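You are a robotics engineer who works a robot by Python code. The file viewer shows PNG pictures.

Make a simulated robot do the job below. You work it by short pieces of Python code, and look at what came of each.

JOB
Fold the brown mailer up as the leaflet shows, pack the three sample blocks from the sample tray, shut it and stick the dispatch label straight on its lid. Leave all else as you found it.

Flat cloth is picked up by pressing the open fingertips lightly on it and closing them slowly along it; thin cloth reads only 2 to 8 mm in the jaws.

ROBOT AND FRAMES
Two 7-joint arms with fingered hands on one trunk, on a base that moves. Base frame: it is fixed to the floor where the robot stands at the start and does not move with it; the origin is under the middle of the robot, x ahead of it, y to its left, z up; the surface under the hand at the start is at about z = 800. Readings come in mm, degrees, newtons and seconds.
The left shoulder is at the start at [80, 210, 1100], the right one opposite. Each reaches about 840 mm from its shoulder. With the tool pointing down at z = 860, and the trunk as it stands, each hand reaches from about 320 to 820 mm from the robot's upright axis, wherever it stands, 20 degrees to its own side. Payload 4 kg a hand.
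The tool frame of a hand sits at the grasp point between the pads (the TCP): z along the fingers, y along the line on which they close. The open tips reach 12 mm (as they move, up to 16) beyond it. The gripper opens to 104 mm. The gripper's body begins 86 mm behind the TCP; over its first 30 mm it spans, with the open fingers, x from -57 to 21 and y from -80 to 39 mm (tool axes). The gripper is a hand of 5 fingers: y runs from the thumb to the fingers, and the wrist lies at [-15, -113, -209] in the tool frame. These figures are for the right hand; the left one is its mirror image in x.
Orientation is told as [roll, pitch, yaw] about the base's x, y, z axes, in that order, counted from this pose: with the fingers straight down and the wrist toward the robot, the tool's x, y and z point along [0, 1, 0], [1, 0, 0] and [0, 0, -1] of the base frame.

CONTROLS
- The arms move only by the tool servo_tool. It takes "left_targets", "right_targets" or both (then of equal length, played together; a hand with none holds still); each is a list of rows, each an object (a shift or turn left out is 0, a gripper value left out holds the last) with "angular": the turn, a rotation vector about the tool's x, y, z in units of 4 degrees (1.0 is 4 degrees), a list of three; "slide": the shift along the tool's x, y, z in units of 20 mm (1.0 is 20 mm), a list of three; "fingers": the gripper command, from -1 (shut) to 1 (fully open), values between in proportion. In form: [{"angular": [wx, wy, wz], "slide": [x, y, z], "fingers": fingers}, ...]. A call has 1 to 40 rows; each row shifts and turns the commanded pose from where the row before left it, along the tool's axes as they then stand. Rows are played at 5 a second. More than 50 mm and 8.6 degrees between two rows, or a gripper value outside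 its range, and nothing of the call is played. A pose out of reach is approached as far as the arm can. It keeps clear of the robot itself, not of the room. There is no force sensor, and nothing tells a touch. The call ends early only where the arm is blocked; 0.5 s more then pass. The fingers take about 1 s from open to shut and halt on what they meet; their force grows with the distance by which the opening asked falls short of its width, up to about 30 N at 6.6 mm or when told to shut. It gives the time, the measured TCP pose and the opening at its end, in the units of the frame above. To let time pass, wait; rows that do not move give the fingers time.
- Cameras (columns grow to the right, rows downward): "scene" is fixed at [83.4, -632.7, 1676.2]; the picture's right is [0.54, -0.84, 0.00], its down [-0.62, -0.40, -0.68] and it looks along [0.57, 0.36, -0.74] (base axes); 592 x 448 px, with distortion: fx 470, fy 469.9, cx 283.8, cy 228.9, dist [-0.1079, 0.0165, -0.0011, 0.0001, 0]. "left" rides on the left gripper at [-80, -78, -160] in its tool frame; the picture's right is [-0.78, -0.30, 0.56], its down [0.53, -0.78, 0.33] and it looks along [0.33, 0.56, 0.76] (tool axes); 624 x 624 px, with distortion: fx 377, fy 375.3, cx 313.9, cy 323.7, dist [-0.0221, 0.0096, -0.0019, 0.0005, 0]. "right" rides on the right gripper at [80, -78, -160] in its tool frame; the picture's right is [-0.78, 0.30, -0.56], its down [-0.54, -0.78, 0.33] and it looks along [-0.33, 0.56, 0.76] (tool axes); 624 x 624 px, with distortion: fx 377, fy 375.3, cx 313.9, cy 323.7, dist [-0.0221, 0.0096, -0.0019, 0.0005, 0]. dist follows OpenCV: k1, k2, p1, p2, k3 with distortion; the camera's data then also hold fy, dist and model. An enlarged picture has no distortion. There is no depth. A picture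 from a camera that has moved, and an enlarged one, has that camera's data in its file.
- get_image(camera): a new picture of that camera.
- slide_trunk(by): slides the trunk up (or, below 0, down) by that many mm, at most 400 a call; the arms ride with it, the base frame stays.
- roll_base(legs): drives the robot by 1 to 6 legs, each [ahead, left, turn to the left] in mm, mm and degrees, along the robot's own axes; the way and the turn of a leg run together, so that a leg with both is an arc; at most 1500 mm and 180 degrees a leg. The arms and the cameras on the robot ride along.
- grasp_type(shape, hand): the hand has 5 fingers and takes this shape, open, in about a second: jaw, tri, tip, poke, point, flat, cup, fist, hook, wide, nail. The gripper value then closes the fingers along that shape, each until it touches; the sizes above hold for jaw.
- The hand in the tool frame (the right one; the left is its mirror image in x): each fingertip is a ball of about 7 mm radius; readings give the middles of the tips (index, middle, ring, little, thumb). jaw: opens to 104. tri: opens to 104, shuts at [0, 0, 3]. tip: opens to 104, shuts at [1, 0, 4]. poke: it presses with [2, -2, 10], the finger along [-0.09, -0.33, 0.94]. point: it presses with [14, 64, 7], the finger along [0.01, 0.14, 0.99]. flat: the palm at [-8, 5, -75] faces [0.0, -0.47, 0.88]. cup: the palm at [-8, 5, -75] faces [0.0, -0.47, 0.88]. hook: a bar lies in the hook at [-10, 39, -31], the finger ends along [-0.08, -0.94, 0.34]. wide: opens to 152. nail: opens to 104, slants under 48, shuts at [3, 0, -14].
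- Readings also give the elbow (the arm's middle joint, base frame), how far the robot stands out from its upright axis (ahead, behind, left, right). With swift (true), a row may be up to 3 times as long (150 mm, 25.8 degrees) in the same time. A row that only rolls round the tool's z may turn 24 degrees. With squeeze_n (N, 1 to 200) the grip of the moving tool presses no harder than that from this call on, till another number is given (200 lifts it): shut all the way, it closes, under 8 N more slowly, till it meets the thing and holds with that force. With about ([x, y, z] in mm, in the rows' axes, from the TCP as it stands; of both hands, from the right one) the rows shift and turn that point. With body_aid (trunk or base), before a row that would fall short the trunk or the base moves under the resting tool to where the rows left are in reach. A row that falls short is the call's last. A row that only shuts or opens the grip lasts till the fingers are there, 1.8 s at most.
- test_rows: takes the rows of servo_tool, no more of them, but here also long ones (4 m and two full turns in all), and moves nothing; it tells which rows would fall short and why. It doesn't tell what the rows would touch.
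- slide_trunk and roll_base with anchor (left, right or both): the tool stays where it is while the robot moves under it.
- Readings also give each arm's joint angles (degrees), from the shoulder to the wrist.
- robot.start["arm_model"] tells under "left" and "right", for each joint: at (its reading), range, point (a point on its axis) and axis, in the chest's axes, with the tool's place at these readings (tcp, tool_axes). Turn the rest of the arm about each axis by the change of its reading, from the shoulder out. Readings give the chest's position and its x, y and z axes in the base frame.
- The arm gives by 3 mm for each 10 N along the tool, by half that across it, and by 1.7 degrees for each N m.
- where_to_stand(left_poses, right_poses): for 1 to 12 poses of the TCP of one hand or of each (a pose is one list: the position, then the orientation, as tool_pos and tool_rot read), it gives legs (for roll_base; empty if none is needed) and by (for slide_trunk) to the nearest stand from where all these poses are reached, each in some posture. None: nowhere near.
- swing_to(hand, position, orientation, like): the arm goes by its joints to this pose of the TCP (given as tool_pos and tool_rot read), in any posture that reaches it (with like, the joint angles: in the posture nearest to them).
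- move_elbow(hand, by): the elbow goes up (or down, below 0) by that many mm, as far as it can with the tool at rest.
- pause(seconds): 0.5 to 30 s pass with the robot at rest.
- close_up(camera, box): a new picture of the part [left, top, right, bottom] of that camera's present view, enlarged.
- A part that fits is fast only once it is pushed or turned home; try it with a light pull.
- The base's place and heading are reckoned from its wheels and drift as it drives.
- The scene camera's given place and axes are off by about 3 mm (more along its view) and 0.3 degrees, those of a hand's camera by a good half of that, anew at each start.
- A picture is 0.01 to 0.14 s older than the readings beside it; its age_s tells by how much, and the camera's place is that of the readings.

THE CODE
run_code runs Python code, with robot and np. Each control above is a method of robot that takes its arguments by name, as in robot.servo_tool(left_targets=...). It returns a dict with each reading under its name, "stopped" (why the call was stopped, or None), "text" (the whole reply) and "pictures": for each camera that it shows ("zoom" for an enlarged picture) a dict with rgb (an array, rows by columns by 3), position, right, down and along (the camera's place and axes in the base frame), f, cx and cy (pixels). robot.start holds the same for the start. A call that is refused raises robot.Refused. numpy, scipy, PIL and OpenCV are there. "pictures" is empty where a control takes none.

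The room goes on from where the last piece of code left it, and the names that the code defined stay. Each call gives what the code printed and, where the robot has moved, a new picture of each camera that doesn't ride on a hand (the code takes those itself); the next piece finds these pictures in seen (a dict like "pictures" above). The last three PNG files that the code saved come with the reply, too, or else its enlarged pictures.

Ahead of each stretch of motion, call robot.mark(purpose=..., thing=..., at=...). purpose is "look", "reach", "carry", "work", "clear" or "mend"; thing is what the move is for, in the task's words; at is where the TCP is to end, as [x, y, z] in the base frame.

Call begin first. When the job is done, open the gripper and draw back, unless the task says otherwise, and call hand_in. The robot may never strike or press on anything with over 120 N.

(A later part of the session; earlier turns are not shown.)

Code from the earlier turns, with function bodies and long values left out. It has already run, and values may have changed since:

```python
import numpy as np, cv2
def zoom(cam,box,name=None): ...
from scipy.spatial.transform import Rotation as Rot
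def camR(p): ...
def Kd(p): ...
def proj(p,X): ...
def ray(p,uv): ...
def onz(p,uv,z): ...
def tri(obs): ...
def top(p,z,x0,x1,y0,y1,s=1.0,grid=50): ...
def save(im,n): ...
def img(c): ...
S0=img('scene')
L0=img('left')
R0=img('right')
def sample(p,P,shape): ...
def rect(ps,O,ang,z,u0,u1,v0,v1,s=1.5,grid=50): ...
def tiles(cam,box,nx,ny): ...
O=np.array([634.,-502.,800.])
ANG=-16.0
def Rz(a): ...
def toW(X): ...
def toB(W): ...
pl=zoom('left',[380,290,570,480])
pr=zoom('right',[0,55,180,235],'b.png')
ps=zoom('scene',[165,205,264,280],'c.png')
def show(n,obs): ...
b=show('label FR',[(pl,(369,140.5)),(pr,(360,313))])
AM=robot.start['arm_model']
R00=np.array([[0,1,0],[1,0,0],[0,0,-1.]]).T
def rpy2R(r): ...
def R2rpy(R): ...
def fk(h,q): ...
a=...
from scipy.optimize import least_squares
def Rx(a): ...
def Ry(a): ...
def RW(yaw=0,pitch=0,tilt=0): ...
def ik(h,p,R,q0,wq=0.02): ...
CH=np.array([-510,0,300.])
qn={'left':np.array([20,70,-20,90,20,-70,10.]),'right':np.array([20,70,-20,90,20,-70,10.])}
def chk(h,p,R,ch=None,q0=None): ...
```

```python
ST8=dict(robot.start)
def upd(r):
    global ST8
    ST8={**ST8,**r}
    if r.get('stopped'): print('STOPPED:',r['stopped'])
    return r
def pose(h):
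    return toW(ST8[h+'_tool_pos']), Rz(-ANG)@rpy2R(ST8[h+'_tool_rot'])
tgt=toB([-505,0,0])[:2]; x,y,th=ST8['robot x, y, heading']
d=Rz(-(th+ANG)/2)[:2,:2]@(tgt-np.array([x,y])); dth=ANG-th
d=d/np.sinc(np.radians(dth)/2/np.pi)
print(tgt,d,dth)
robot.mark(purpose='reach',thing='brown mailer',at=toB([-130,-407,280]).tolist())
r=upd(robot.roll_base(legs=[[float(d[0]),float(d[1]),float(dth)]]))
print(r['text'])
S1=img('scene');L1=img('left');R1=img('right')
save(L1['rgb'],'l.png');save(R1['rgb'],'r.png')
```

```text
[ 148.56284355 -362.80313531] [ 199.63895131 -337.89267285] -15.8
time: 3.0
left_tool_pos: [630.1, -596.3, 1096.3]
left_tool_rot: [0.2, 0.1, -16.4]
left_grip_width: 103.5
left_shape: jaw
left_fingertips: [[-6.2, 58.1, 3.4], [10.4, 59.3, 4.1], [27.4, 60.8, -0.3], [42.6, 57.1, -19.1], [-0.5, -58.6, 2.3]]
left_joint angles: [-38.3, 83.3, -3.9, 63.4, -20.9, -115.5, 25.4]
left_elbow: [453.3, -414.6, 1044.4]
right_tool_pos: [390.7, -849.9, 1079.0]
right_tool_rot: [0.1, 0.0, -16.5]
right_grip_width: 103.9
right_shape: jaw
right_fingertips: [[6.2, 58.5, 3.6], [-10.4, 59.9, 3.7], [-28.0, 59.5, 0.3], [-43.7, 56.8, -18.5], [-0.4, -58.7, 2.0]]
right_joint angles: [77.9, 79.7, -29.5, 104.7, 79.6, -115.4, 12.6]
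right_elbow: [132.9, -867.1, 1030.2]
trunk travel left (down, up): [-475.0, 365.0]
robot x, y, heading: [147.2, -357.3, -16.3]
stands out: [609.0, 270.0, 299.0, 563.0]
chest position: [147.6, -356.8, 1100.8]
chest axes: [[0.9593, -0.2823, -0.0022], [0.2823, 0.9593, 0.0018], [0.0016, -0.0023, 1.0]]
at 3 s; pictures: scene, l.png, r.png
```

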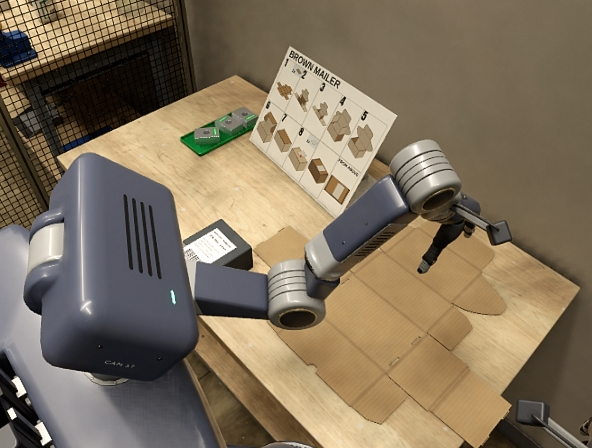

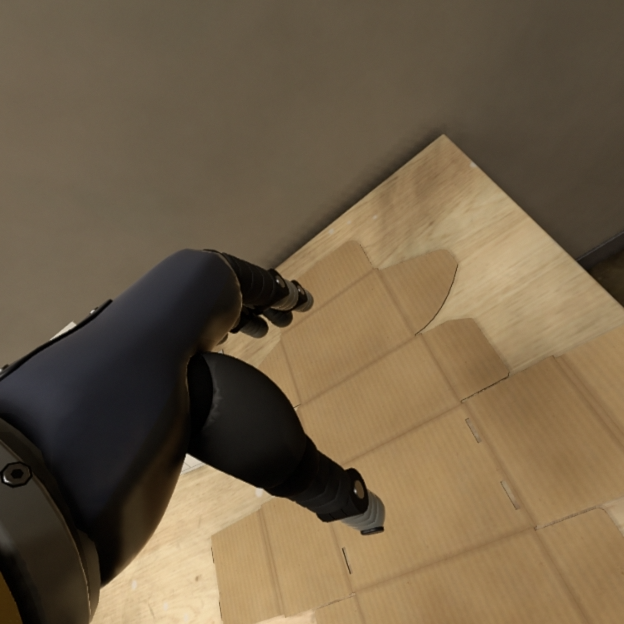

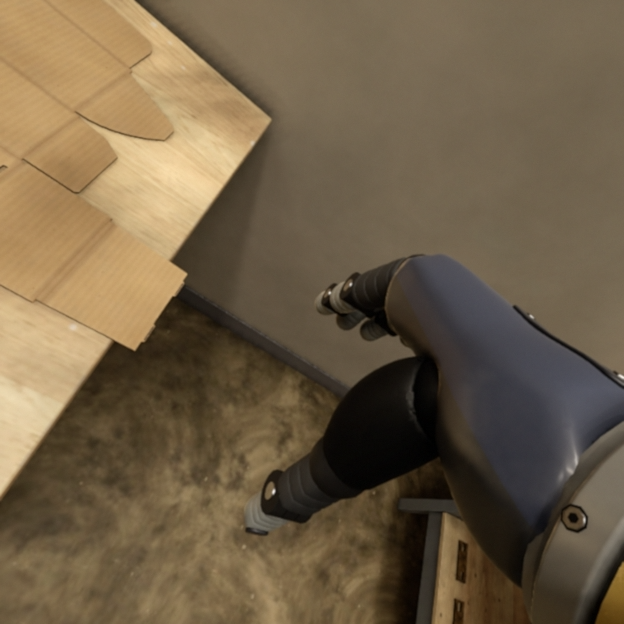

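```python
ST1=dict(ST8)
LT1=tiles('left',[200,120,624,624],2,3)
RT1=tiles('right',[0,0,280,400],2,2)
save(rect([L1]+LT1,O,ANG,801.6,-200,400,-360,360,1.6),'a.png')
save(rect([R1]+RT1,O,ANG,801.6,-200,400,-360,360,1.6),'b.png')
p=zoom('left',[300,450,404,554],'c.png')
```

```text
at 3 s; pictures: a.png, b.png, c.png
```

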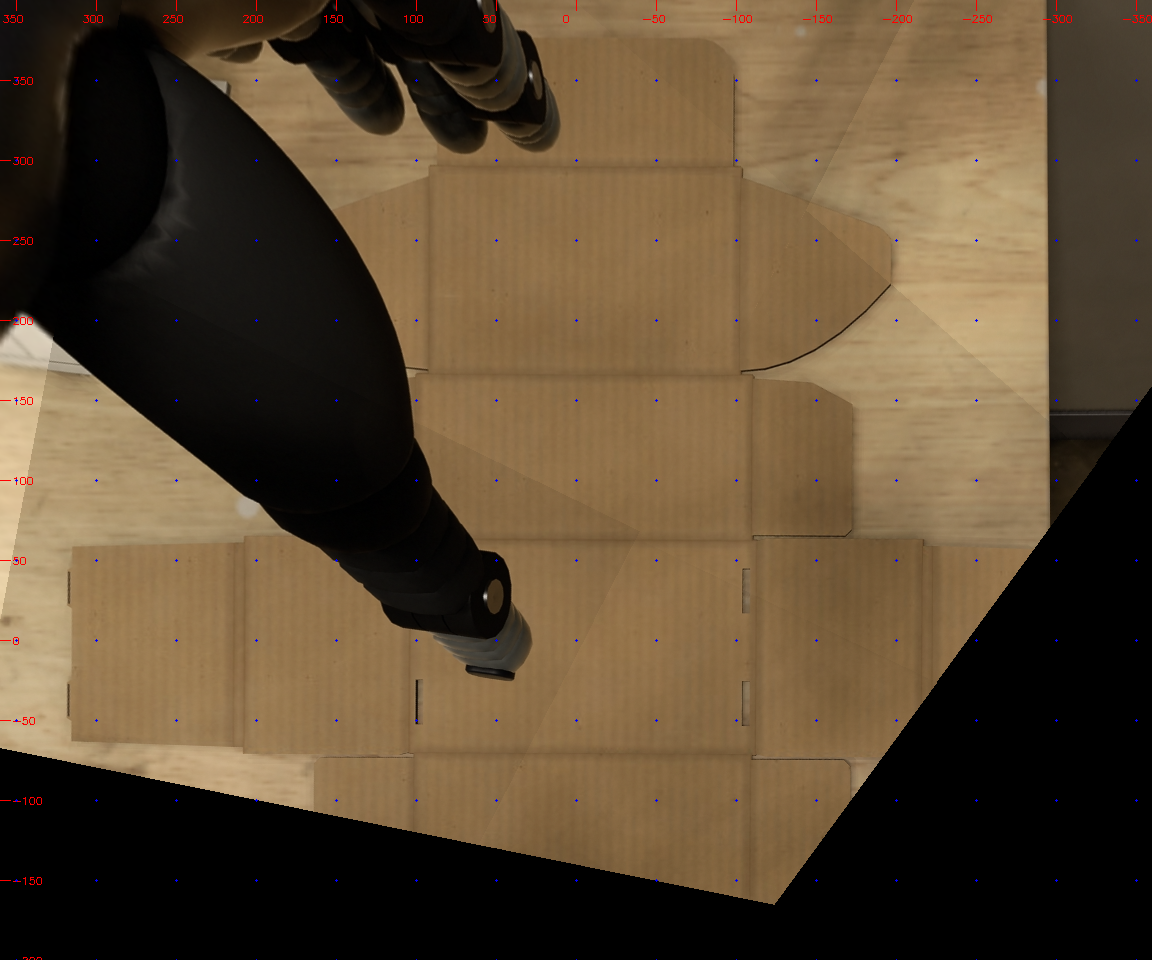

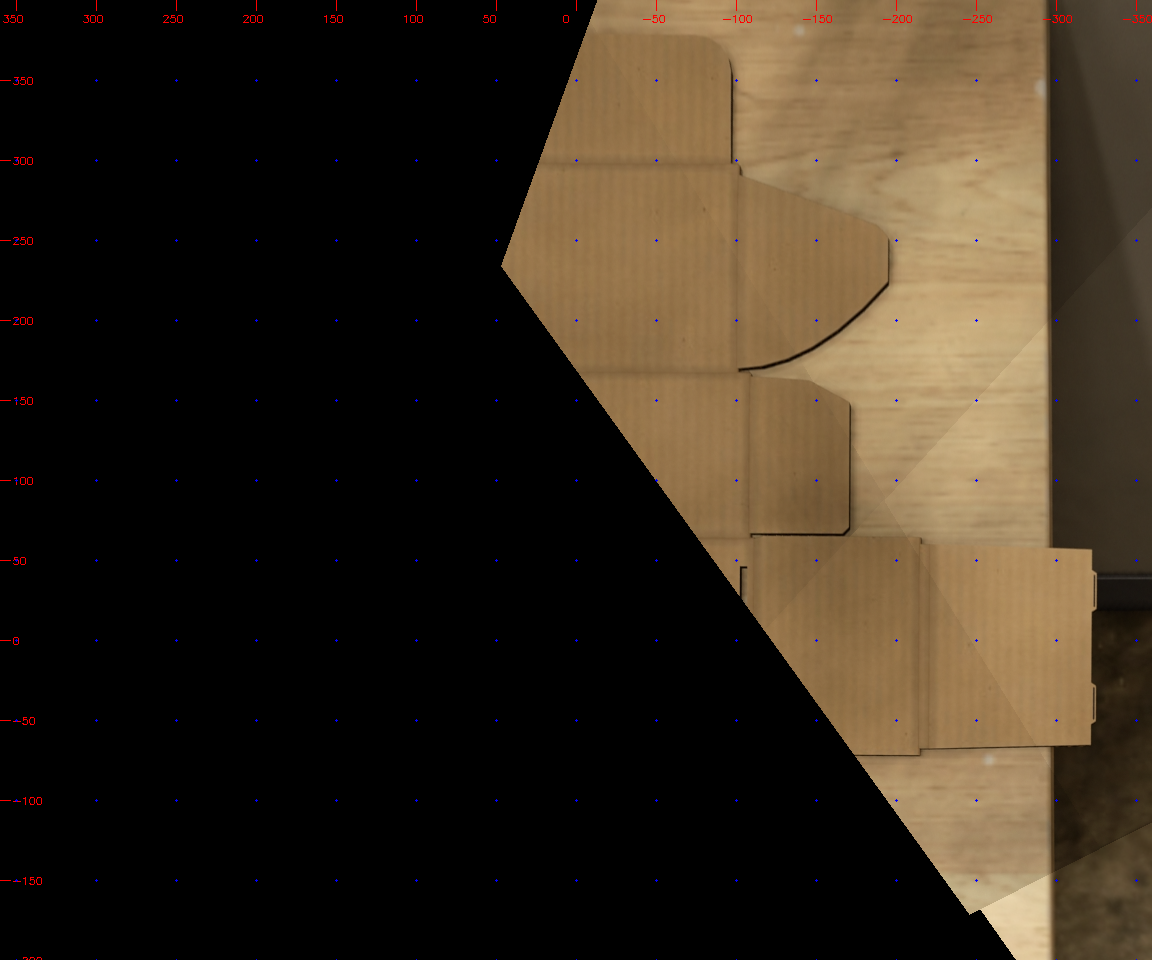

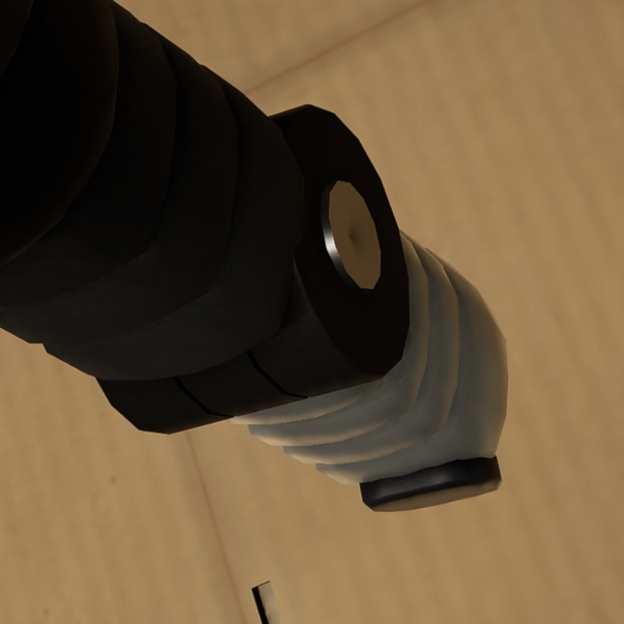

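```python
O=toB([-3.8,-3.0,0]);ANG=-16.35
CMD={};GR={'left':1.0,'right':1.0}
def sync(h=None):
    for k in ([h] if h else ['left','right']):
        CMD[k]=(np.array(ST8[k+'_tool_pos'],float),rpy2R(ST8[k+'_tool_rot']))
sync()
def cmdW(h): return toW(CMD[h][0]),Rz(-ANG)@CMD[h][1]
def g_of(w): return float(np.clip(w/52.-1,-1,1))
def seg(h,keys,step=40,astep=7.5):
    """keys: list of (p,R,width or None[,n]) in the work frame -> dense list"""
    p,R=cmdW(h);g=GR[h];out=[]
    for k in keys:
        p2=p if k[0] is None else np.array(k[0],float);R2=R if k[1] is None else k[1]
        g2=g if (len(k)<3 or k[2] is None) else g_of(k[2])
        rv=Rot.from_matrix(R.T@R2).as_rotvec()
        n=max(1,int(np.ceil(np.linalg.norm(p2-p)/step)),int(np.ceil(np.degrees(np.linalg.norm(rv))/astep)))
        if len(k)>3: n=max(k[3],int(np.ceil(np.linalg.norm(p2-p)/49)),int(np.ceil(np.degrees(np.linalg.norm(rv))/8.5)))
        for i in range(1,n+1):
            t=i/n;out.append((p+(p2-p)*t,R@Rot.from_rotvec(rv*t).as_matrix(),g+(g2-g)*t))
        p,R,g=p2,R2,g2
    return out
def rows_of(h,dense):
    p,R=cmdW(h);rows=[]
    for p2,R2,g in dense:
        rows.append({'slide':(R.T@(p2-p)/20).tolist(),'angular':(np.degrees(Rot.from_matrix(R.T@R2).as_rotvec())/4).tolist(),'fingers':float(g)})
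        p,R=p2,R2
    return rows
def tips(h):
    p,R=pose(h);return p+np.array(ST8[h+'_fingertips'])@R.T
def rep(hs=('left','right')):
    for h in hs:
        p,R=pose(h);pc,Rc=cmdW(h)
        print(h,'W',p.round(1),'err',(p-pc).round(1),np.degrees(Rot.from_matrix(R@Rc.T).as_rotvec()).round(1),'grip',ST8[h+'_grip_width'],'q',np.round(ST8[h+'_joint angles']),'elb',toW(ST8[h+'_elbow']).round())
        print('   tips',tips(h).round(1).tolist())
def go(left=None,right=None,test=False,step=40,**kw):
    D={h:seg(h,k,step) for h,k in (('left',left),('right',right)) if k}
    n=max(len(d) for d in D.values())
    for h in D: D[h]+= [D[h][-1]]*(n-len(D[h]))
    if test:
        r=robot.test_rows(**{h+'_targets':rows_of(h,D[h][:40]) for h in D},**kw);print(n,'rows:',r['text']);return r
    for i in range(0,n,40):
        r=upd(robot.servo_tool(**{h+'_targets':rows_of(h,D[h][i:i+40]) for h in D},**kw))
        for h in D:
            p,R,g=D[h][min(i+40,n)-1];CMD[h]=(toB(p),Rz(ANG)@R);GR[h]=g
        if r.get('stopped'): print(r['text']);break
    rep(list(D));return r
def mark(pur,thing,w): robot.mark(purpose=pur,thing=thing,at=[float(x) for x in toB(w)])
print(cmdW('left'),cmdW('right'))
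Lk=[([-35,15,40],RW(-60,0,30),60,12)]
Rk=[([150,-230,120],RW(-5),70,9),([262,-145,35],RW(-10),40,5)]
go(Lk,Rk,test=True)
```

```text
(array([ 26.58516439, -88.56121745, 296.3       ]), array([[ 8.78751529e-04,  9.99998096e-01, -1.74227090e-03],
       [ 9.99993522e-01, -8.72663186e-04,  3.49217316e-03],
       [ 3.49064610e-03, -1.74532837e-03, -9.99992385e-01]])) (array([-131.74403668, -399.29773621,  279.        ]), array([[ 2.61798690e-03,  9.99996573e-01,  4.56925376e-06],
       [ 9.99995050e-01, -2.61799089e-03,  1.74532238e-03],
       [ 1.74532837e-03, -5.42101086e-20, -9.99998477e-01]]))
14 rows: every row is in reach
left fingertips at the last pose, as now bent (base frame): [[610.0, -536.0, 834.0], [625.0, -533.0, 842.0], [637.0, -531.0, 854.0], [640.0, -527.0, 878.0], [586.0, -421.0, 838.0]]
right fingertips at the last pose, as now bent (base frame): [[894.0, -735.0, 833.0], [887.0, -750.0, 832.0], [879.0, -765.0, 836.0], [871.0, -778.0, 855.0], [786.0, -688.0, 834.0]]
at 3 s; pictures: scene
```

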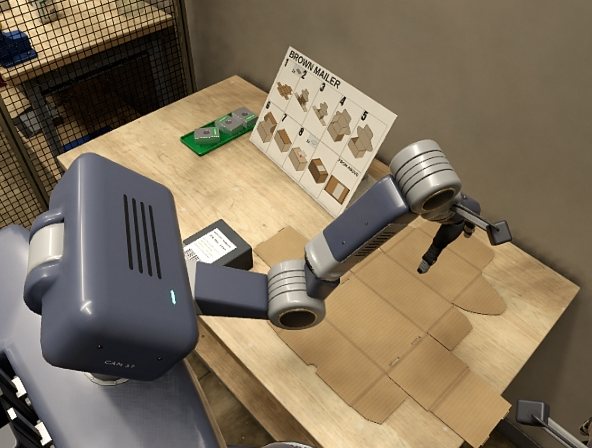

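```python
def chest():
    c=toW(ST8['chest position']);A=Rz(-ANG)@np.array(ST8['chest axes']).T;return c,A
def predict(h,keys,dz=0,every=3):
    c,A=chest();c=c+np.array([0,0,dz]);q=np.array(ST8[h+'_joint angles'],float);D=seg(h,keys)
    for i,(p,R,g) in enumerate(D):
        q,e=ik(h,A.T@(p-c),A.T@R,q,0.05)
        if i%every==every-1 or i==len(D)-1:
            pts=fk(h,q)[2]@A.T+c
            print(i,p.round(),'err %.1f'%e,q.round(),'elb',pts[3].round(),'wr',pts[5].round())
predict('left',Lk);predict('right',Rk)
```

```text
2 [ 11. -63. 232.] err 0.0 [ -35.   68.   -7.   81.  -16. -113.   11.] elb [-203.   65.  170.] wr [-112.  -42.  436.]
5 [ -4. -37. 168.] err 0.0 [ -30.   53.  -10.   95.  -11. -108.   -2.] elb [-228.  106.  104.] wr [-135.   -8.  366.]
8 [-20. -11. 104.] err 0.0 [-24.  37. -13. 106.  -5. -99. -17.] elb [-274.  153.   50.] wr [-154.   29.  297.]
11 [-35.  15.  40.] err 0.0 [-18.  21. -15. 111.  -0. -86. -36.] elb [-339.  195.   14.] wr [-171.   67.  229.]
2 [ -38. -343.  226.] err 0.0 [  65.   75.  -44.  103.   64. -104.   21.] elb [-318. -468.  212.] wr [-152. -355.  435.]
5 [  56. -286.  173.] err 0.0 [ 50.  73. -54.  92.  52. -93.  27.] elb [-258. -432.  204.] wr [ -58. -295.  382.]
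8 [ 150. -230.  120.] err 0.0 [ 34.  74. -59.  71.  44. -80.  30.] elb [-200. -376.  207.] wr [  36. -235.  329.]
11 [ 217. -179.   69.] err 0.0 [ 18.  75. -61.  49.  39. -69.  33.] elb [-160. -310.  213.] wr [ 103. -178.  278.]
13 [ 262. -145.   35.] err 0.0 [  4.  79. -60.  23.  40. -58.  31.] elb [-136. -239.  232.] wr [ 148. -140.  244.]
at 3 s; pictures: none, as the robot has not moved
```

```python
def ik_el(h,pW,RWk,ew,q0=None,dz=0):
    c,A=chest();c=c+np.array([0,0,dz]);p=A.T@(np.array(pW,float)-c);R=A.T@RWk
    lo,hi=np.array(AM[h]['range']).T
    q0=np.array([40,65,-70,100,30,-70,0.]) if q0 is None else np.clip(q0,lo+.5,hi-.5)
    def f(q):
        P,Rr,pts,ax=fk(h,q)
        return np.r_[P-p,Rot.from_matrix(Rr@R.T).as_rotvec()*300,(q-q0)*0.005,((A@pts[3]+c)[2]-ew)*0.03]
    s=least_squares(f,q0,bounds=(lo,hi),max_nfev=200)
    pts=fk(h,s.x)[2]@A.T+c
    print(h,pW,'err %.1f'%np.linalg.norm(s.fun[:6]),s.x.round(),'elb',pts[3].round(),'wr',pts[5].round())
    return s.x
for ew in (120,160,200):
    q1=ik_el('left',[-35,15,60],RW(-60,0,30),ew)
    ik_el('left',[0,60,10],RW(-90,0,0),ew)
    ik_el('left',[0,300,10],RW(-90,0,0),ew)
q1=ik_el('left',[-35,15,60],RW(-60,0,30),170)
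q0=np.array(ST8['left_joint angles']);c,A=chest()
for t in np.linspace(0,1,6):
    P,R,pts,ax=fk('left',q0+(q1-q0)*t);print((A@P+c).round(),(A@pts[3]+c).round())
```

```text
left [-35, 15, 60] err 0.0 [ 25.  54. -77. 112.  25. -81.   2.] elb [-217.  335.  120.] wr [-171.   67.  249.]
left [0, 60, 10] err 0.0 [ 26.  55. -57.  75.  77. -86. -54.] elb [-217.  336.  120.] wr [ 15. 173. 219.]
left [0, 300, 10] err 0.0 [  46.   56.  -44.   63.   75. -106.  -84.] elb [-268.  399.  120.] wr [ 15. 413. 219.]
left [-35, 15, 60] err 0.0 [ 27.  62. -83. 112.  29. -77.  10.] elb [-198.  353.  160.] wr [-171.   67.  249.]
left [0, 60, 10] err 0.0 [ 30.  63. -71.  75.  88. -77. -53.] elb [-207.  367.  160.] wr [ 15. 173. 219.]
left [0, 300, 10] err 0.0 [ 52.  64. -63.  63.  91. -96. -83.] elb [-279.  438.  160.] wr [ 15. 413. 219.]
left [-35, 15, 60] err 0.0 [ 27.  70. -89. 112.  33. -73.  17.] elb [-184.  364.  200.] wr [-171.   67.  249.]
left [0, 60, 10] err 0.0 [ 32.  71. -82.  75.  98. -69. -54.] elb [-198.  385.  199.] wr [ 15. 173. 219.]
left [0, 300, 10] err 0.0 [ 55.  71. -77.  63. 104. -89. -84.] elb [-281.  461.  199.] wr [ 15. 413. 219.]
left [-35, 15, 60] err 0.0 [ 27.  64. -85. 112.  30. -76.  11.] elb [-194.  357.  170.] wr [-171.   67.  249.]
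[ 24. -86. 298.] [-193.   35.  246.]
[ 67. -47. 314.] [-160.   99.  228.]
[ 84. -26. 300.] [-143.  168.  212.]
[ 78. -15. 246.] [-145.  237.  197.]
[ 42.  -3. 158.] [-163.  301.  183.]
[-35.  15.  60.] [-194.  357.  170.]
at 3 s; pictures: none, as the robot has not moved
```

```python
def swing(h,pW,RWk,like=None):
    kw={} if like is None else {'like':[float(x) for x in like]}
    r=upd(robot.swing_to(hand=h,position=toB(pW).tolist(),orientation=R2rpy(Rz(ANG)@RWk).tolist(),**kw))
    CMD[h]=(toB(pW),Rz(ANG)@RWk);rep([h]);return r
def shape(h,s):
    r=upd(robot.grasp_type(shape=s,hand=h));GR[h]=1.0;print(h,s,ST8[h+'_grip_width'],ST8[h+'_fingertips'])
mark('reach','brown mailer',[-35,15,10])
swing('left',[-35,15,60],RW(-60,0,30),q1)
mark('reach','brown mailer',[262,-145,8])
shape('right','nail')
go([([-35,15,25],None,60,8)],Rk)
print(ST8['right_fingertips'],ST8['left_fingertips'])
L2=img('left');R2=img('right');save(L2['rgb'],'l.png');save(R2['rgb'],'r.png')
```

```text
left W [-36.5  14.6  60.6] err [-1.5 -0.4  0.6] [-0.1  0.2  0.2] grip 103.6 q [ 26.  62. -83. 113.  29. -78.  10.] elb [-199.  353.  154.]
   tips [[-10.4, -37.5, 54.6], [2.9, -31.1, 62.2], [14.5, -26.1, 74.5], [16.0, -20.9, 98.3], [-65.4, 65.5, 58.4]]
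right nail 103.4 [[0.1, 58.1, 3.0], [-8.8, -3.3, -46.2], [-25.1, -7.1, -51.9], [-36.7, -9.1, -55.8], [-0.4, -58.7, 2.0]]
left W [-34.8  15.3  24.1] err [ 0.2  0.3 -0.9] [-0.1  0.2  0.2] grip 60.3 q [ 28.  58. -88. 111.  23. -74.  10.] elb [-212.  354.  136.]
   tips [[-18.9, -18.4, 17.7], [-6.4, -10.3, 25.6], [4.4, -5.7, 37.8], [12.5, -3.1, 56.4], [-52.7, 50.1, 21.9]]
right W [ 260.5 -143.8   35.8] err [-1.5  1.2  0.8] [-0.2  0.   0. ] grip 40.4 q [  6.  80. -69.  26.  47. -58.  34.] elb [-137. -249.  240.]
   tips [[286.8, -146.8, 49.6], [255.5, -151.6, 82.6], [249.2, -167.4, 91.0], [246.7, -177.8, 97.3], [233.4, -137.0, 51.5]]
[[1.6, 26.4, -13.8], [-8.7, -3.6, -46.8], [-25.4, -7.1, -55.1], [-36.0, -7.7, -61.4], [2.0, -27.9, -15.7]] [[-6.0, 37.2, 3.9], [10.8, 36.5, 4.5], [27.0, 37.9, -0.3], [43.5, 39.8, -12.3], [0.7, -39.0, 2.9]]
at 11 s; pictures: scene, l.png, r.png
```

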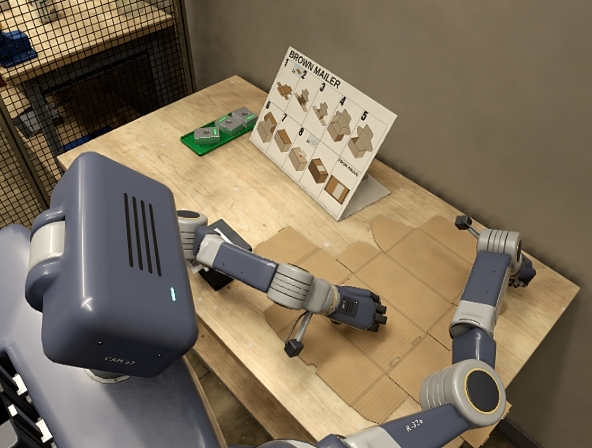

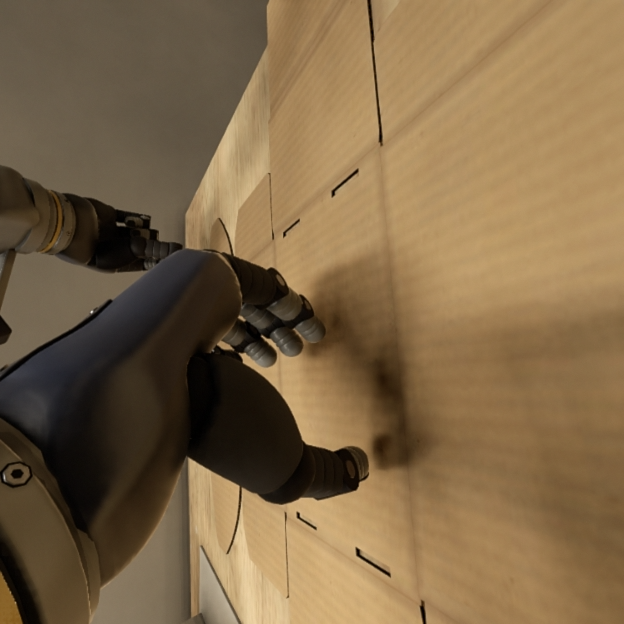

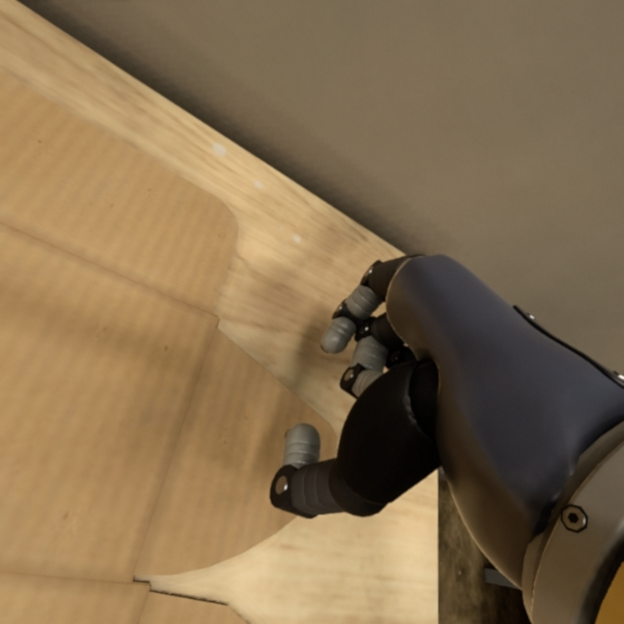

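```python
pa=zoom('right',[290,260,400,370],'a.png');pb=zoom('right',[245,410,355,520],'b.png')
RT2=tiles('right',[0,140,440,624],2,2)
LT2=tiles('left',[200,100,460,624],1,2)
A1=rect([R2]+RT2,O,ANG,801.6,130,400,-230,30,2.5);A2=rect([L2]+LT2,O,ANG,801.6,-140,130,-130,130,2.5)
save(np.hstack([A1,A2]),'c.png')
```

```text
at 11 s; pictures: a.png, b.png, c.png
```

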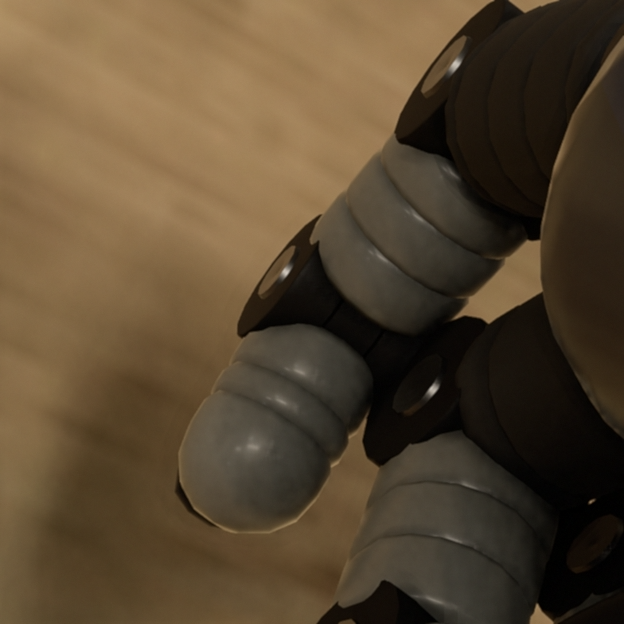

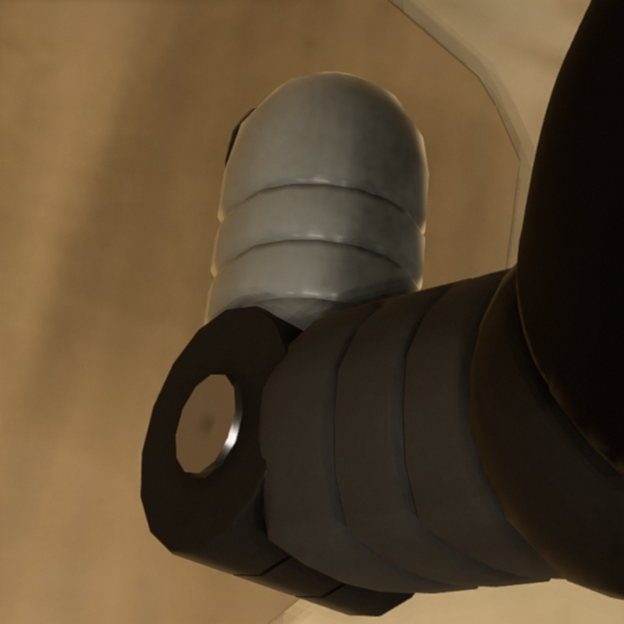

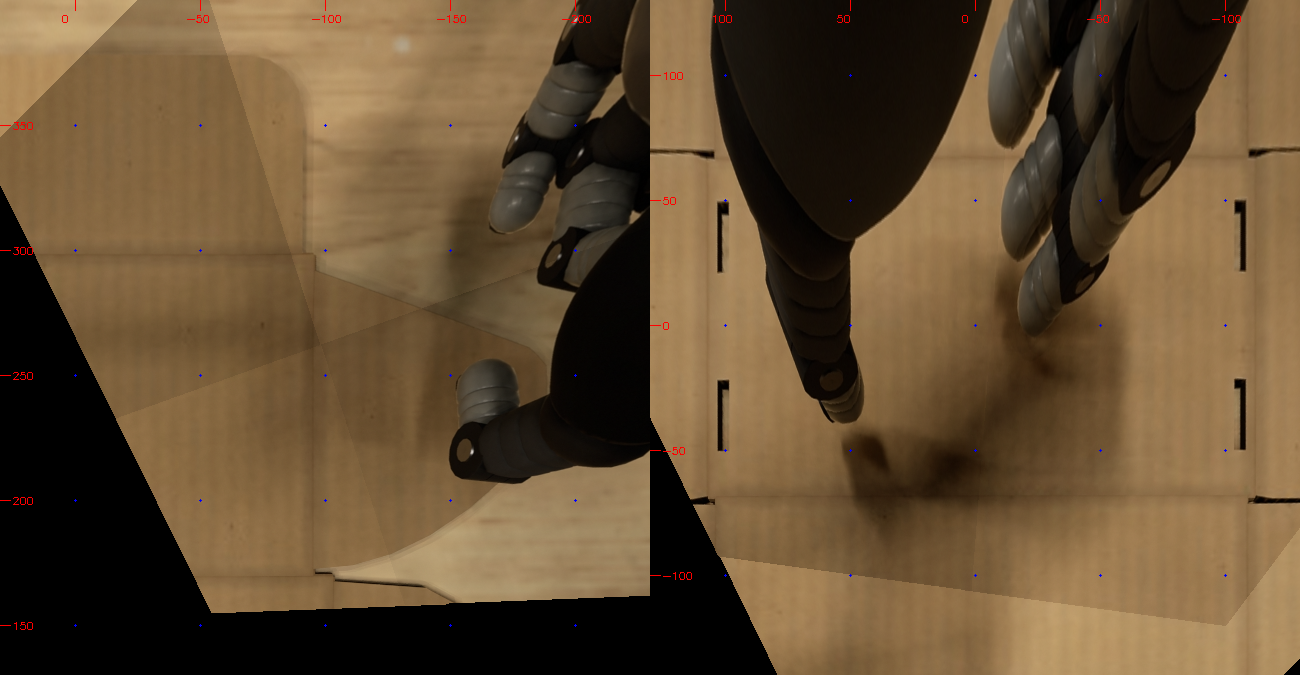

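```python
def in_tool(h,p,uv,x):
    P=np.array(ST8[h+'_tool_pos']);R=rpy2R(ST8[h+'_tool_rot'])
    o=R.T@(np.array(p['position'])-P);v=R.T@ray(p,uv)[0]
    return (o+v*(x-o[0])/v[0]).round(1)
print('thumb IP',in_tool('right',pb,(207,425),11),'tip c',in_tool('right',pb,(325,172),2),'nail',in_tool('right',pb,(238,128),6.5))
print('index DIP',in_tool('right',pa,(278,272),10),'PIP',in_tool('right',pa,(443,67),11),'tip c',in_tool('right',pa,(254,458),1.6),'nail',in_tool('right',pa,(180,495),6))
P=np.array(ST8['right_tool_pos']);R=rpy2R(ST8['right_tool_rot'])
ft=np.array(ST8['right_fingertips'])
print(proj(pa,P+R@ft[0]),proj(pb,P+R@ft[4]),pa['f'])
```

```text
thumb IP [ 11.  -49.6 -22.8] tip c [  2.  -26.2 -10.8] nail [  6.5 -23.6  -2.3]
index DIP [ 10.   43.2 -18. ] PIP [ 11.   57.4 -37.5] tip c [ 1.6 30.3 -9.3] nail [ 6.  24.4 -6. ]
[[271.97098591 477.62871093]] [[351.99655348 186.57351125]] 2125.6
at 11 s; pictures: none, as the robot has not moved
```

```python
Lk=[([-35,15,14],RW(-60,3,30),None,2),([-35,15,11.5],None,None,2)]
Rk=[([262,-145,2],RW(-10,-2),None,2),([262,-145,-7],None,None,2)]
t=robot.test_rows(right_targets=rows_of('right',seg('right',Rk)));print(t['text'])
if 'every row' in t['text']:
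    go(Lk,Rk)
    print(ST8['right_fingertips'],ST8['left_fingertips'])
    zoom('right',[230,260,430,460],'a.png');zoom('left',[250,280,450,480],'b.png')
```

```text
every row is in reach
right fingertips at the last pose, as now bent (base frame): [[864.0, -725.0, 808.0], [833.0, -721.0, 842.0], [823.0, -734.0, 850.0], [818.0, -744.0, 857.0], [815.0, -701.0, 810.0]]
left W [-35.8   8.   17. ] err [-0.8 -7.   5.5] [ 0.8 -0.1 -0.3] grip 59.7 q [ 32.  56. -92. 112.  20. -69.  11.] elb [-228.  364.  129.]
   tips [[-20.1, -26.1, 12.2], [-7.7, -17.9, 20.1], [2.7, -13.0, 32.5], [10.3, -9.9, 51.3], [-51.7, 41.5, 14.0]]
right W [ 258.3 -148.4   -4.8] err [-3.7 -3.4  2.2] [0.3 0.1 0. ] grip 40.4 q [  0.  78. -67.  15.  48. -53.  30.] elb [-136. -223.  231.]
   tips [[285.1, -151.5, 8.0], [255.0, -156.9, 42.1], [248.9, -172.8, 50.4], [246.7, -183.2, 56.7], [231.9, -144.0, 11.8]]
[[1.6, 26.4, -13.8], [-8.7, -3.6, -46.8], [-25.4, -7.1, -55.1], [-36.0, -7.7, -61.4], [-0.2, -27.4, -15.6]] [[-6.0, 37.2, 3.9], [10.8, 36.5, 4.5], [27.0, 37.9, -0.3], [43.5, 39.8, -12.3], [1.7, -37.1, 2.7]]
at 13 s; pictures: scene, a.png, b.png
```

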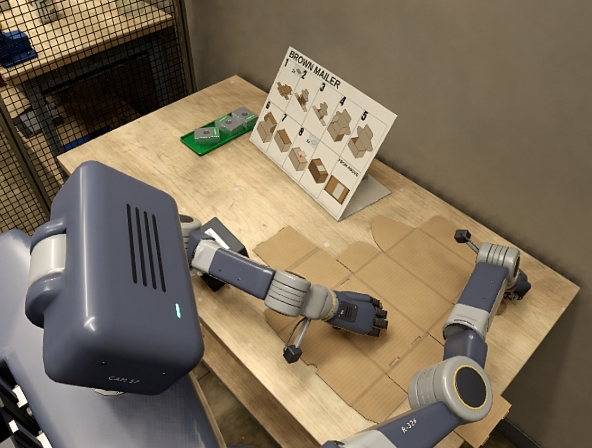

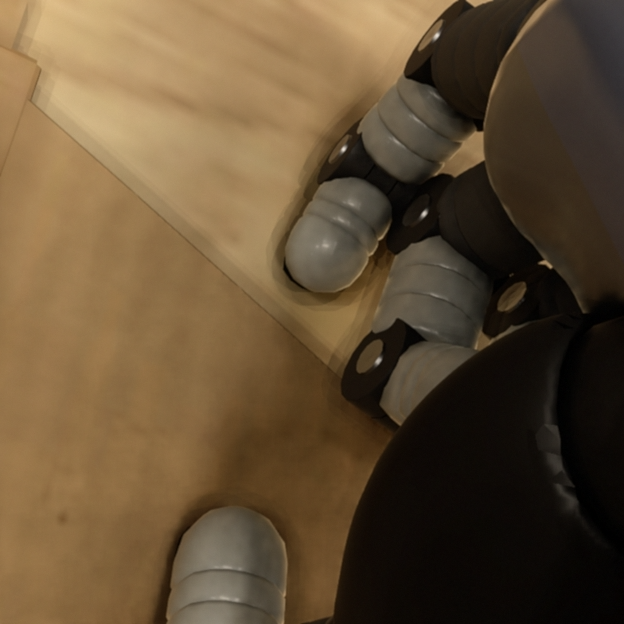

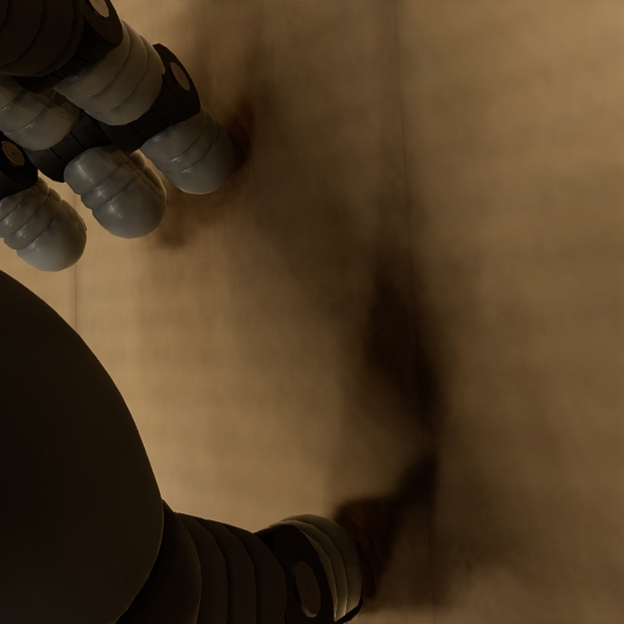

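```python
print(ST8['text']);print(chest())
zoom('scene',[160,195,290,295],'a.png')
save(img('right')['rgb'],'r.png')
```

```text
time: 12.5
left_tool_pos: [597.4, -486.1, 817.0]
left_tool_rot: [30.5, -2.4, -76.7]
left_grip_width: 59.7
left_shape: jaw
left_fingertips: [[-6.0, 37.2, 3.9], [10.8, 36.5, 4.5], [27.0, 37.9, -0.3], [43.5, 39.8, -12.3], [1.7, -37.1, 2.7]]
left_joint angles: [32.2, 55.8, -91.6, 111.8, 19.8, -68.6, 10.7]
left_elbow: [513.2, -89.9, 929.2]
right_tool_pos: [835.6, -718.9, 795.2]
right_tool_rot: [0.3, 2.2, -26.3]
right_grip_width: 40.4
right_shape: nail
right_fingertips: [[1.6, 26.4, -13.8], [-8.7, -3.6, -46.8], [-25.4, -7.1, -55.1], [-36.0, -7.7, -61.4], [-0.2, -27.4, -15.6]]
right_joint angles: [0.4, 78.2, -67.0, 15.2, 48.0, -53.0, 29.8]
right_elbow: [436.2, -679.7, 1030.6]
left joints allow a turn about the tool's z of: [150.0, -170.0]
right joints allow a turn about the tool's z of: [10.0, -30.0]
trunk travel left (down, up): [-475.0, 365.0]
robot x, y, heading: [147.0, -357.6, -16.3]
stands out: [834.0, 270.0, 419.0, 309.0]
chest position: [142.0, -364.2, 1099.5]
chest axes: [[0.9592, -0.2828, 0.0004], [0.2828, 0.9591, 0.0106], [-0.0033, -0.0101, 0.9999]]
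(array([-507.11319346,   -3.24953694,  299.5       ]), array([[ 1.00001934e+00,  1.37289892e-03, -3.23355676e-04],
       [-1.34474850e-03,  9.99923380e-01, -1.06205198e-02],
       [ 4.00000000e-04,  1.06000000e-02,  9.99900000e-01]]))
at 13 s; pictures: a.png, r.png
```

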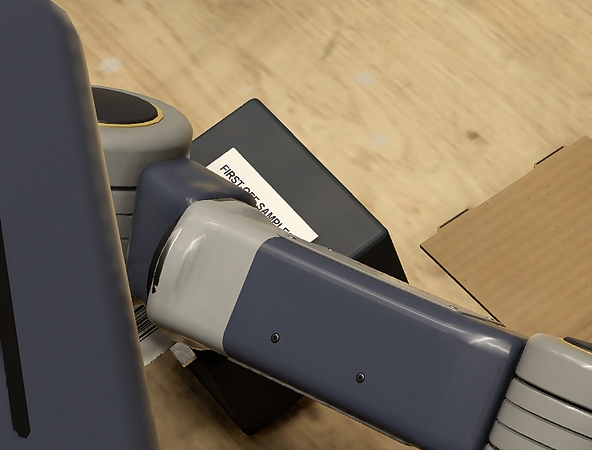

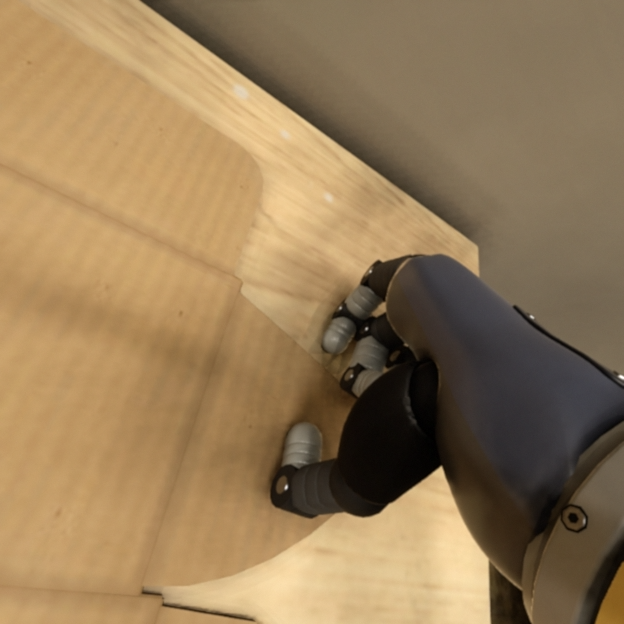

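```python
mark('mend','label dispenser',[-35,15,12])
r=upd(robot.move_elbow(hand='left',by=110));rep();print(chest())
pz=zoom('scene',[160,195,290,295],'a.png')
```

```text
left W [-32.9  15.6  15.4] err [2.1 0.6 3.9] [ 0.3 -0.3 -0.1] grip 61.1 q [  28.   77. -105.  112.   25.  -61.   33.] elb [-178.  376.  237.]
   tips [[-17.1, -18.5, 10.9], [-4.8, -10.2, 18.8], [5.6, -5.1, 31.2], [13.2, -1.9, 50.0], [-49.3, 50.9, 11.7]]
right W [ 261.6 -142.1   -4.8] err [-0.4  2.9  2.2] [0.2 0.3 0. ] grip 40.9 q [  1.  78. -67.  16.  48. -53.  30.] elb [-137. -227.  231.]
   tips [[288.4, -145.2, 7.9], [258.3, -150.4, 42.1], [252.3, -166.3, 50.5], [250.2, -176.7, 56.8], [234.7, -135.5, 11.8]]
(array([-503.27398002,    7.46449312,  300.1       ]), array([[ 9.99946389e-01,  7.40862079e-04,  2.88382093e-03],
       [-7.40862079e-04,  9.99946389e-01,  1.16519733e-04],
       [-2.90000000e-03, -1.00000000e-04,  1.00000000e+00]]))
at 14 s; pictures: scene, a.png
```

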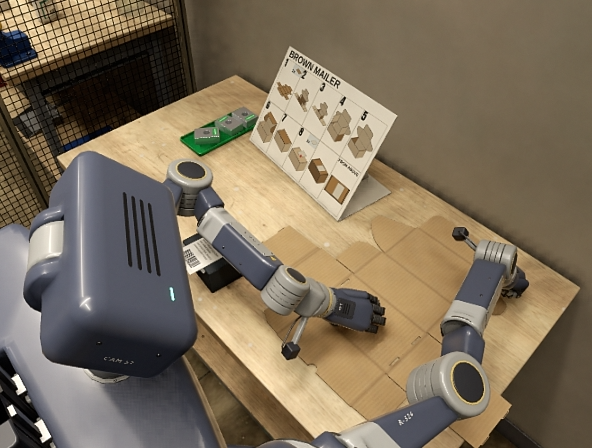

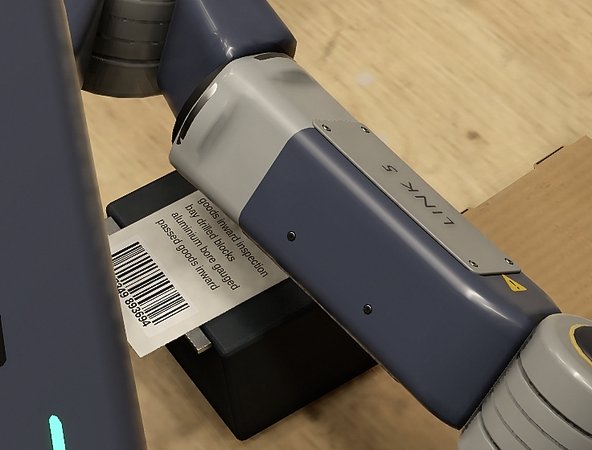

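```python
A=rect([S0,ps],O,ANG,879.3,-260,-60,230,430,2.5);B=rect([pz],O,ANG,879.3,-260,-60,230,430,2.5)
save(np.hstack([A,B]),'a.png')
R3=img('right');RT3=tiles('right',[0,140,440,624],2,2)
L3=img('left');LT3=tiles('left',[200,100,460,624],1,2)
A1=rect([R3]+RT3,O,ANG,801.6,130,400,-230,30,2.5);A2=rect([L3]+LT3,O,ANG,801.6,-140,130,-130,130,2.5)
save(np.hstack([A1,A2]),'b.png')
zoom('right',[280,290,390,400],'c.png');print(ST8['right_fingertips'],ST8['left_fingertips'])
```

```text
[[1.6, 26.4, -13.8], [-8.7, -3.6, -46.8], [-25.4, -7.1, -55.1], [-36.0, -7.7, -61.4], [1.9, -28.2, -15.5]] [[-6.0, 37.2, 3.9], [10.8, 36.5, 4.5], [27.0, 37.9, -0.3], [43.5, 39.8, -12.3], [2.0, -38.9, 3.2]]
at 14 s; pictures: a.png, b.png, c.png
```

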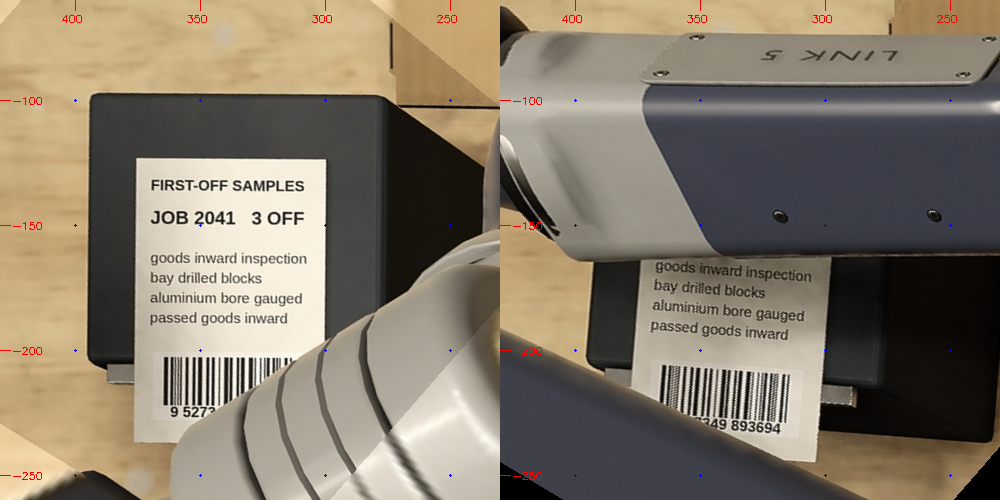

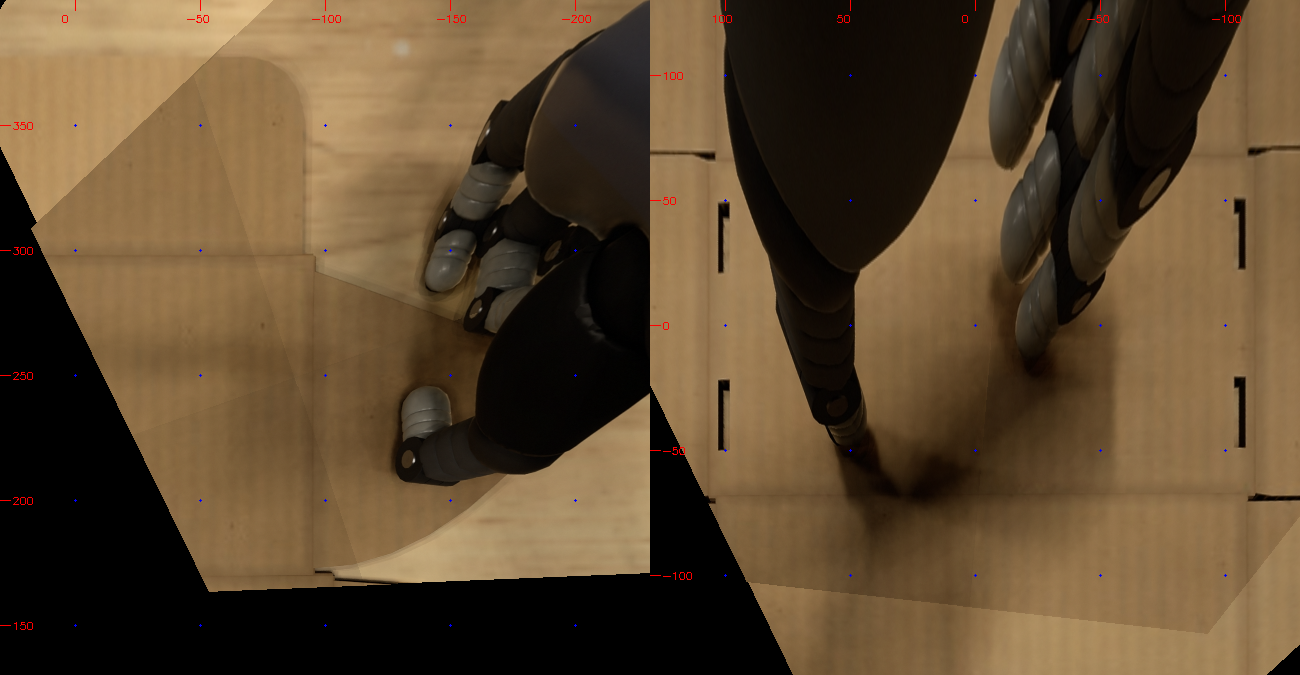

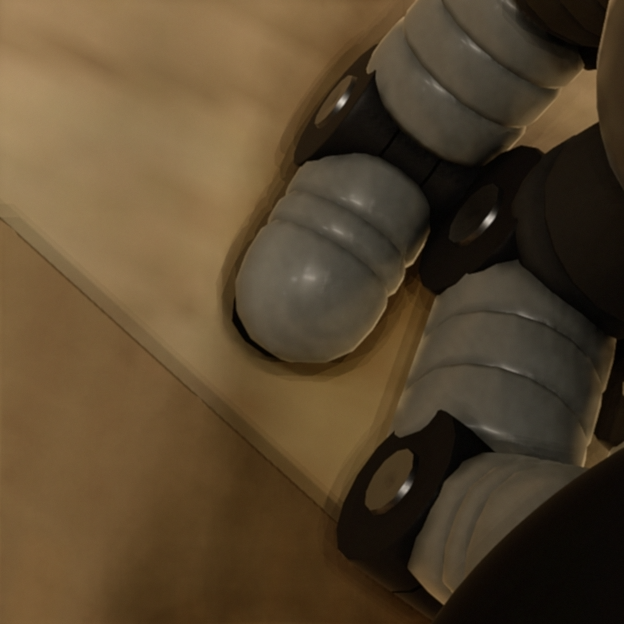

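```python
def at(pt,R,off,w=None,n=None):
    k=(np.array(pt,float)-R@np.array(off,float),R,w)
    return k+(n,) if n else k
IDX=np.array([1.6,26.4,-13.8])
p,R=cmdW('right');tp=p+R@IDX;print(tp)
Rk=[at(tp+[-10,0,0.3],RW(-10,-3.5),IDX,None,2),at(tp+[-22,0,0.6],RW(-10,-6),IDX,None,3)]
t=robot.test_rows(right_targets=rows_of('right',seg('right',Rk)));print(t['text'])
if 'every row' in t['text']:
    mark('work','brown mailer',Rk[-1][0])
    go(None,Rk)
    print(ST8['right_fingertips'])
    zoom('right',[230,260,430,460],'a.png');save(img('right')['rgb'],'r.png')
```

```text
[ 288.73522019 -148.08945808    5.8702467 ]
every row is in reach
right fingertips at the last pose, as now bent (base frame): [[843.0, -719.0, 808.0], [814.0, -716.0, 844.0], [805.0, -730.0, 852.0], [800.0, -740.0, 859.0], [794.0, -694.0, 815.0]]
right W [ 238.8 -144.2   -1.6] err [-0.4  0.7  2.9] [-0.2  0.  -0.1] grip 42.9 q [  5.  77. -67.  24.  48. -60.  32.] elb [-138. -246.  224.]
   tips [[269.4, -148.2, 9.3], [238.6, -152.8, 45.3], [233.1, -168.7, 54.0], [231.3, -179.2, 60.4], [213.0, -138.6, 15.8]]
[[1.4, 29.5, -14.1], [-8.7, -3.6, -46.8], [-25.4, -7.1, -55.1], [-36.0, -7.7, -61.4], [0.9, -28.1, -14.5]]
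at 15 s; pictures: scene, a.png, r.png
```

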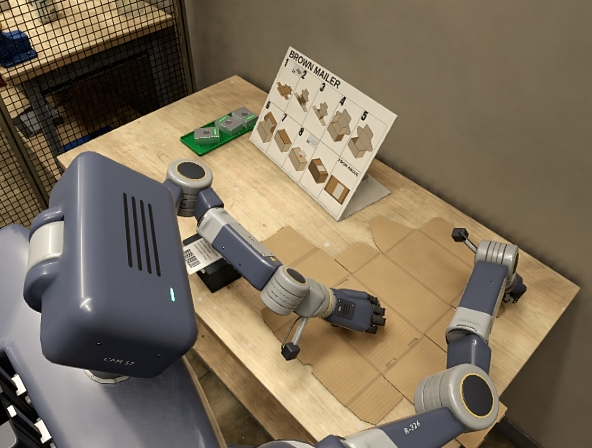

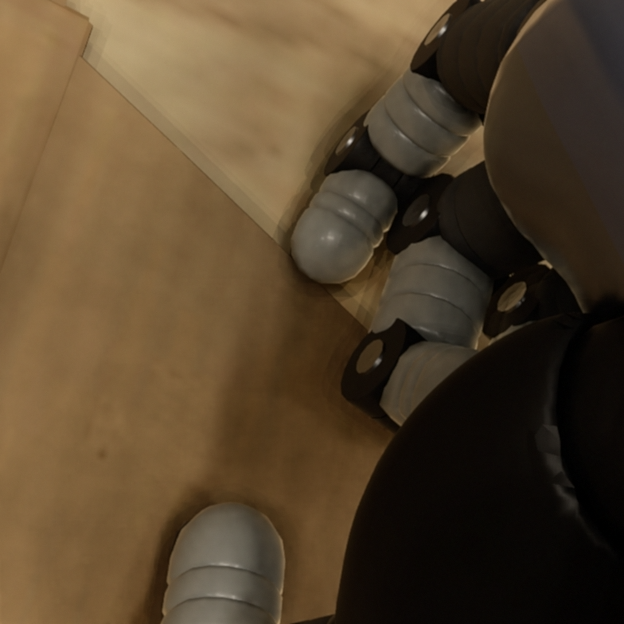

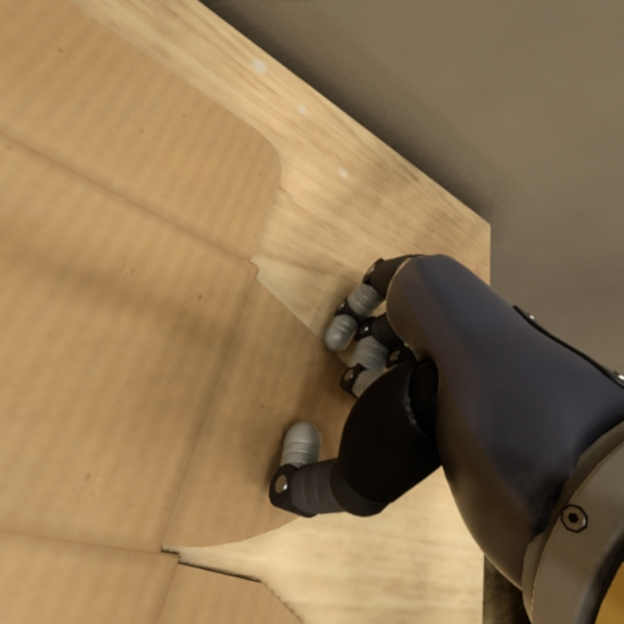

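```python
R3=img('right');RT3=tiles('right',[0,140,440,624],2,2)
L3=img('left');LT3=tiles('left',[200,100,460,624],1,2)
A1=rect([R3]+RT3,O,ANG,801.6,130,400,-230,30,2.5);A2=rect([L3]+LT3,O,ANG,801.6,-140,130,-130,130,2.5)
save(np.hstack([A1,A2]),'b.png')
zoom('right',[290,290,394,394],'c.png')
zoom('scene',[460,240,559,315],'a.png');print(chest())
```

```text
(array([-503.25733434,    7.0525187 ,  300.1       ]), array([[ 1.00000269e+00,  9.32774079e-04,  2.90046661e-03],
       [-9.32774079e-04,  1.00000269e+00, -2.95454685e-04],
       [-2.80000000e-03,  3.00000000e-04,  1.00000000e+00]]))
at 15 s; pictures: b.png, c.png, a.png
```

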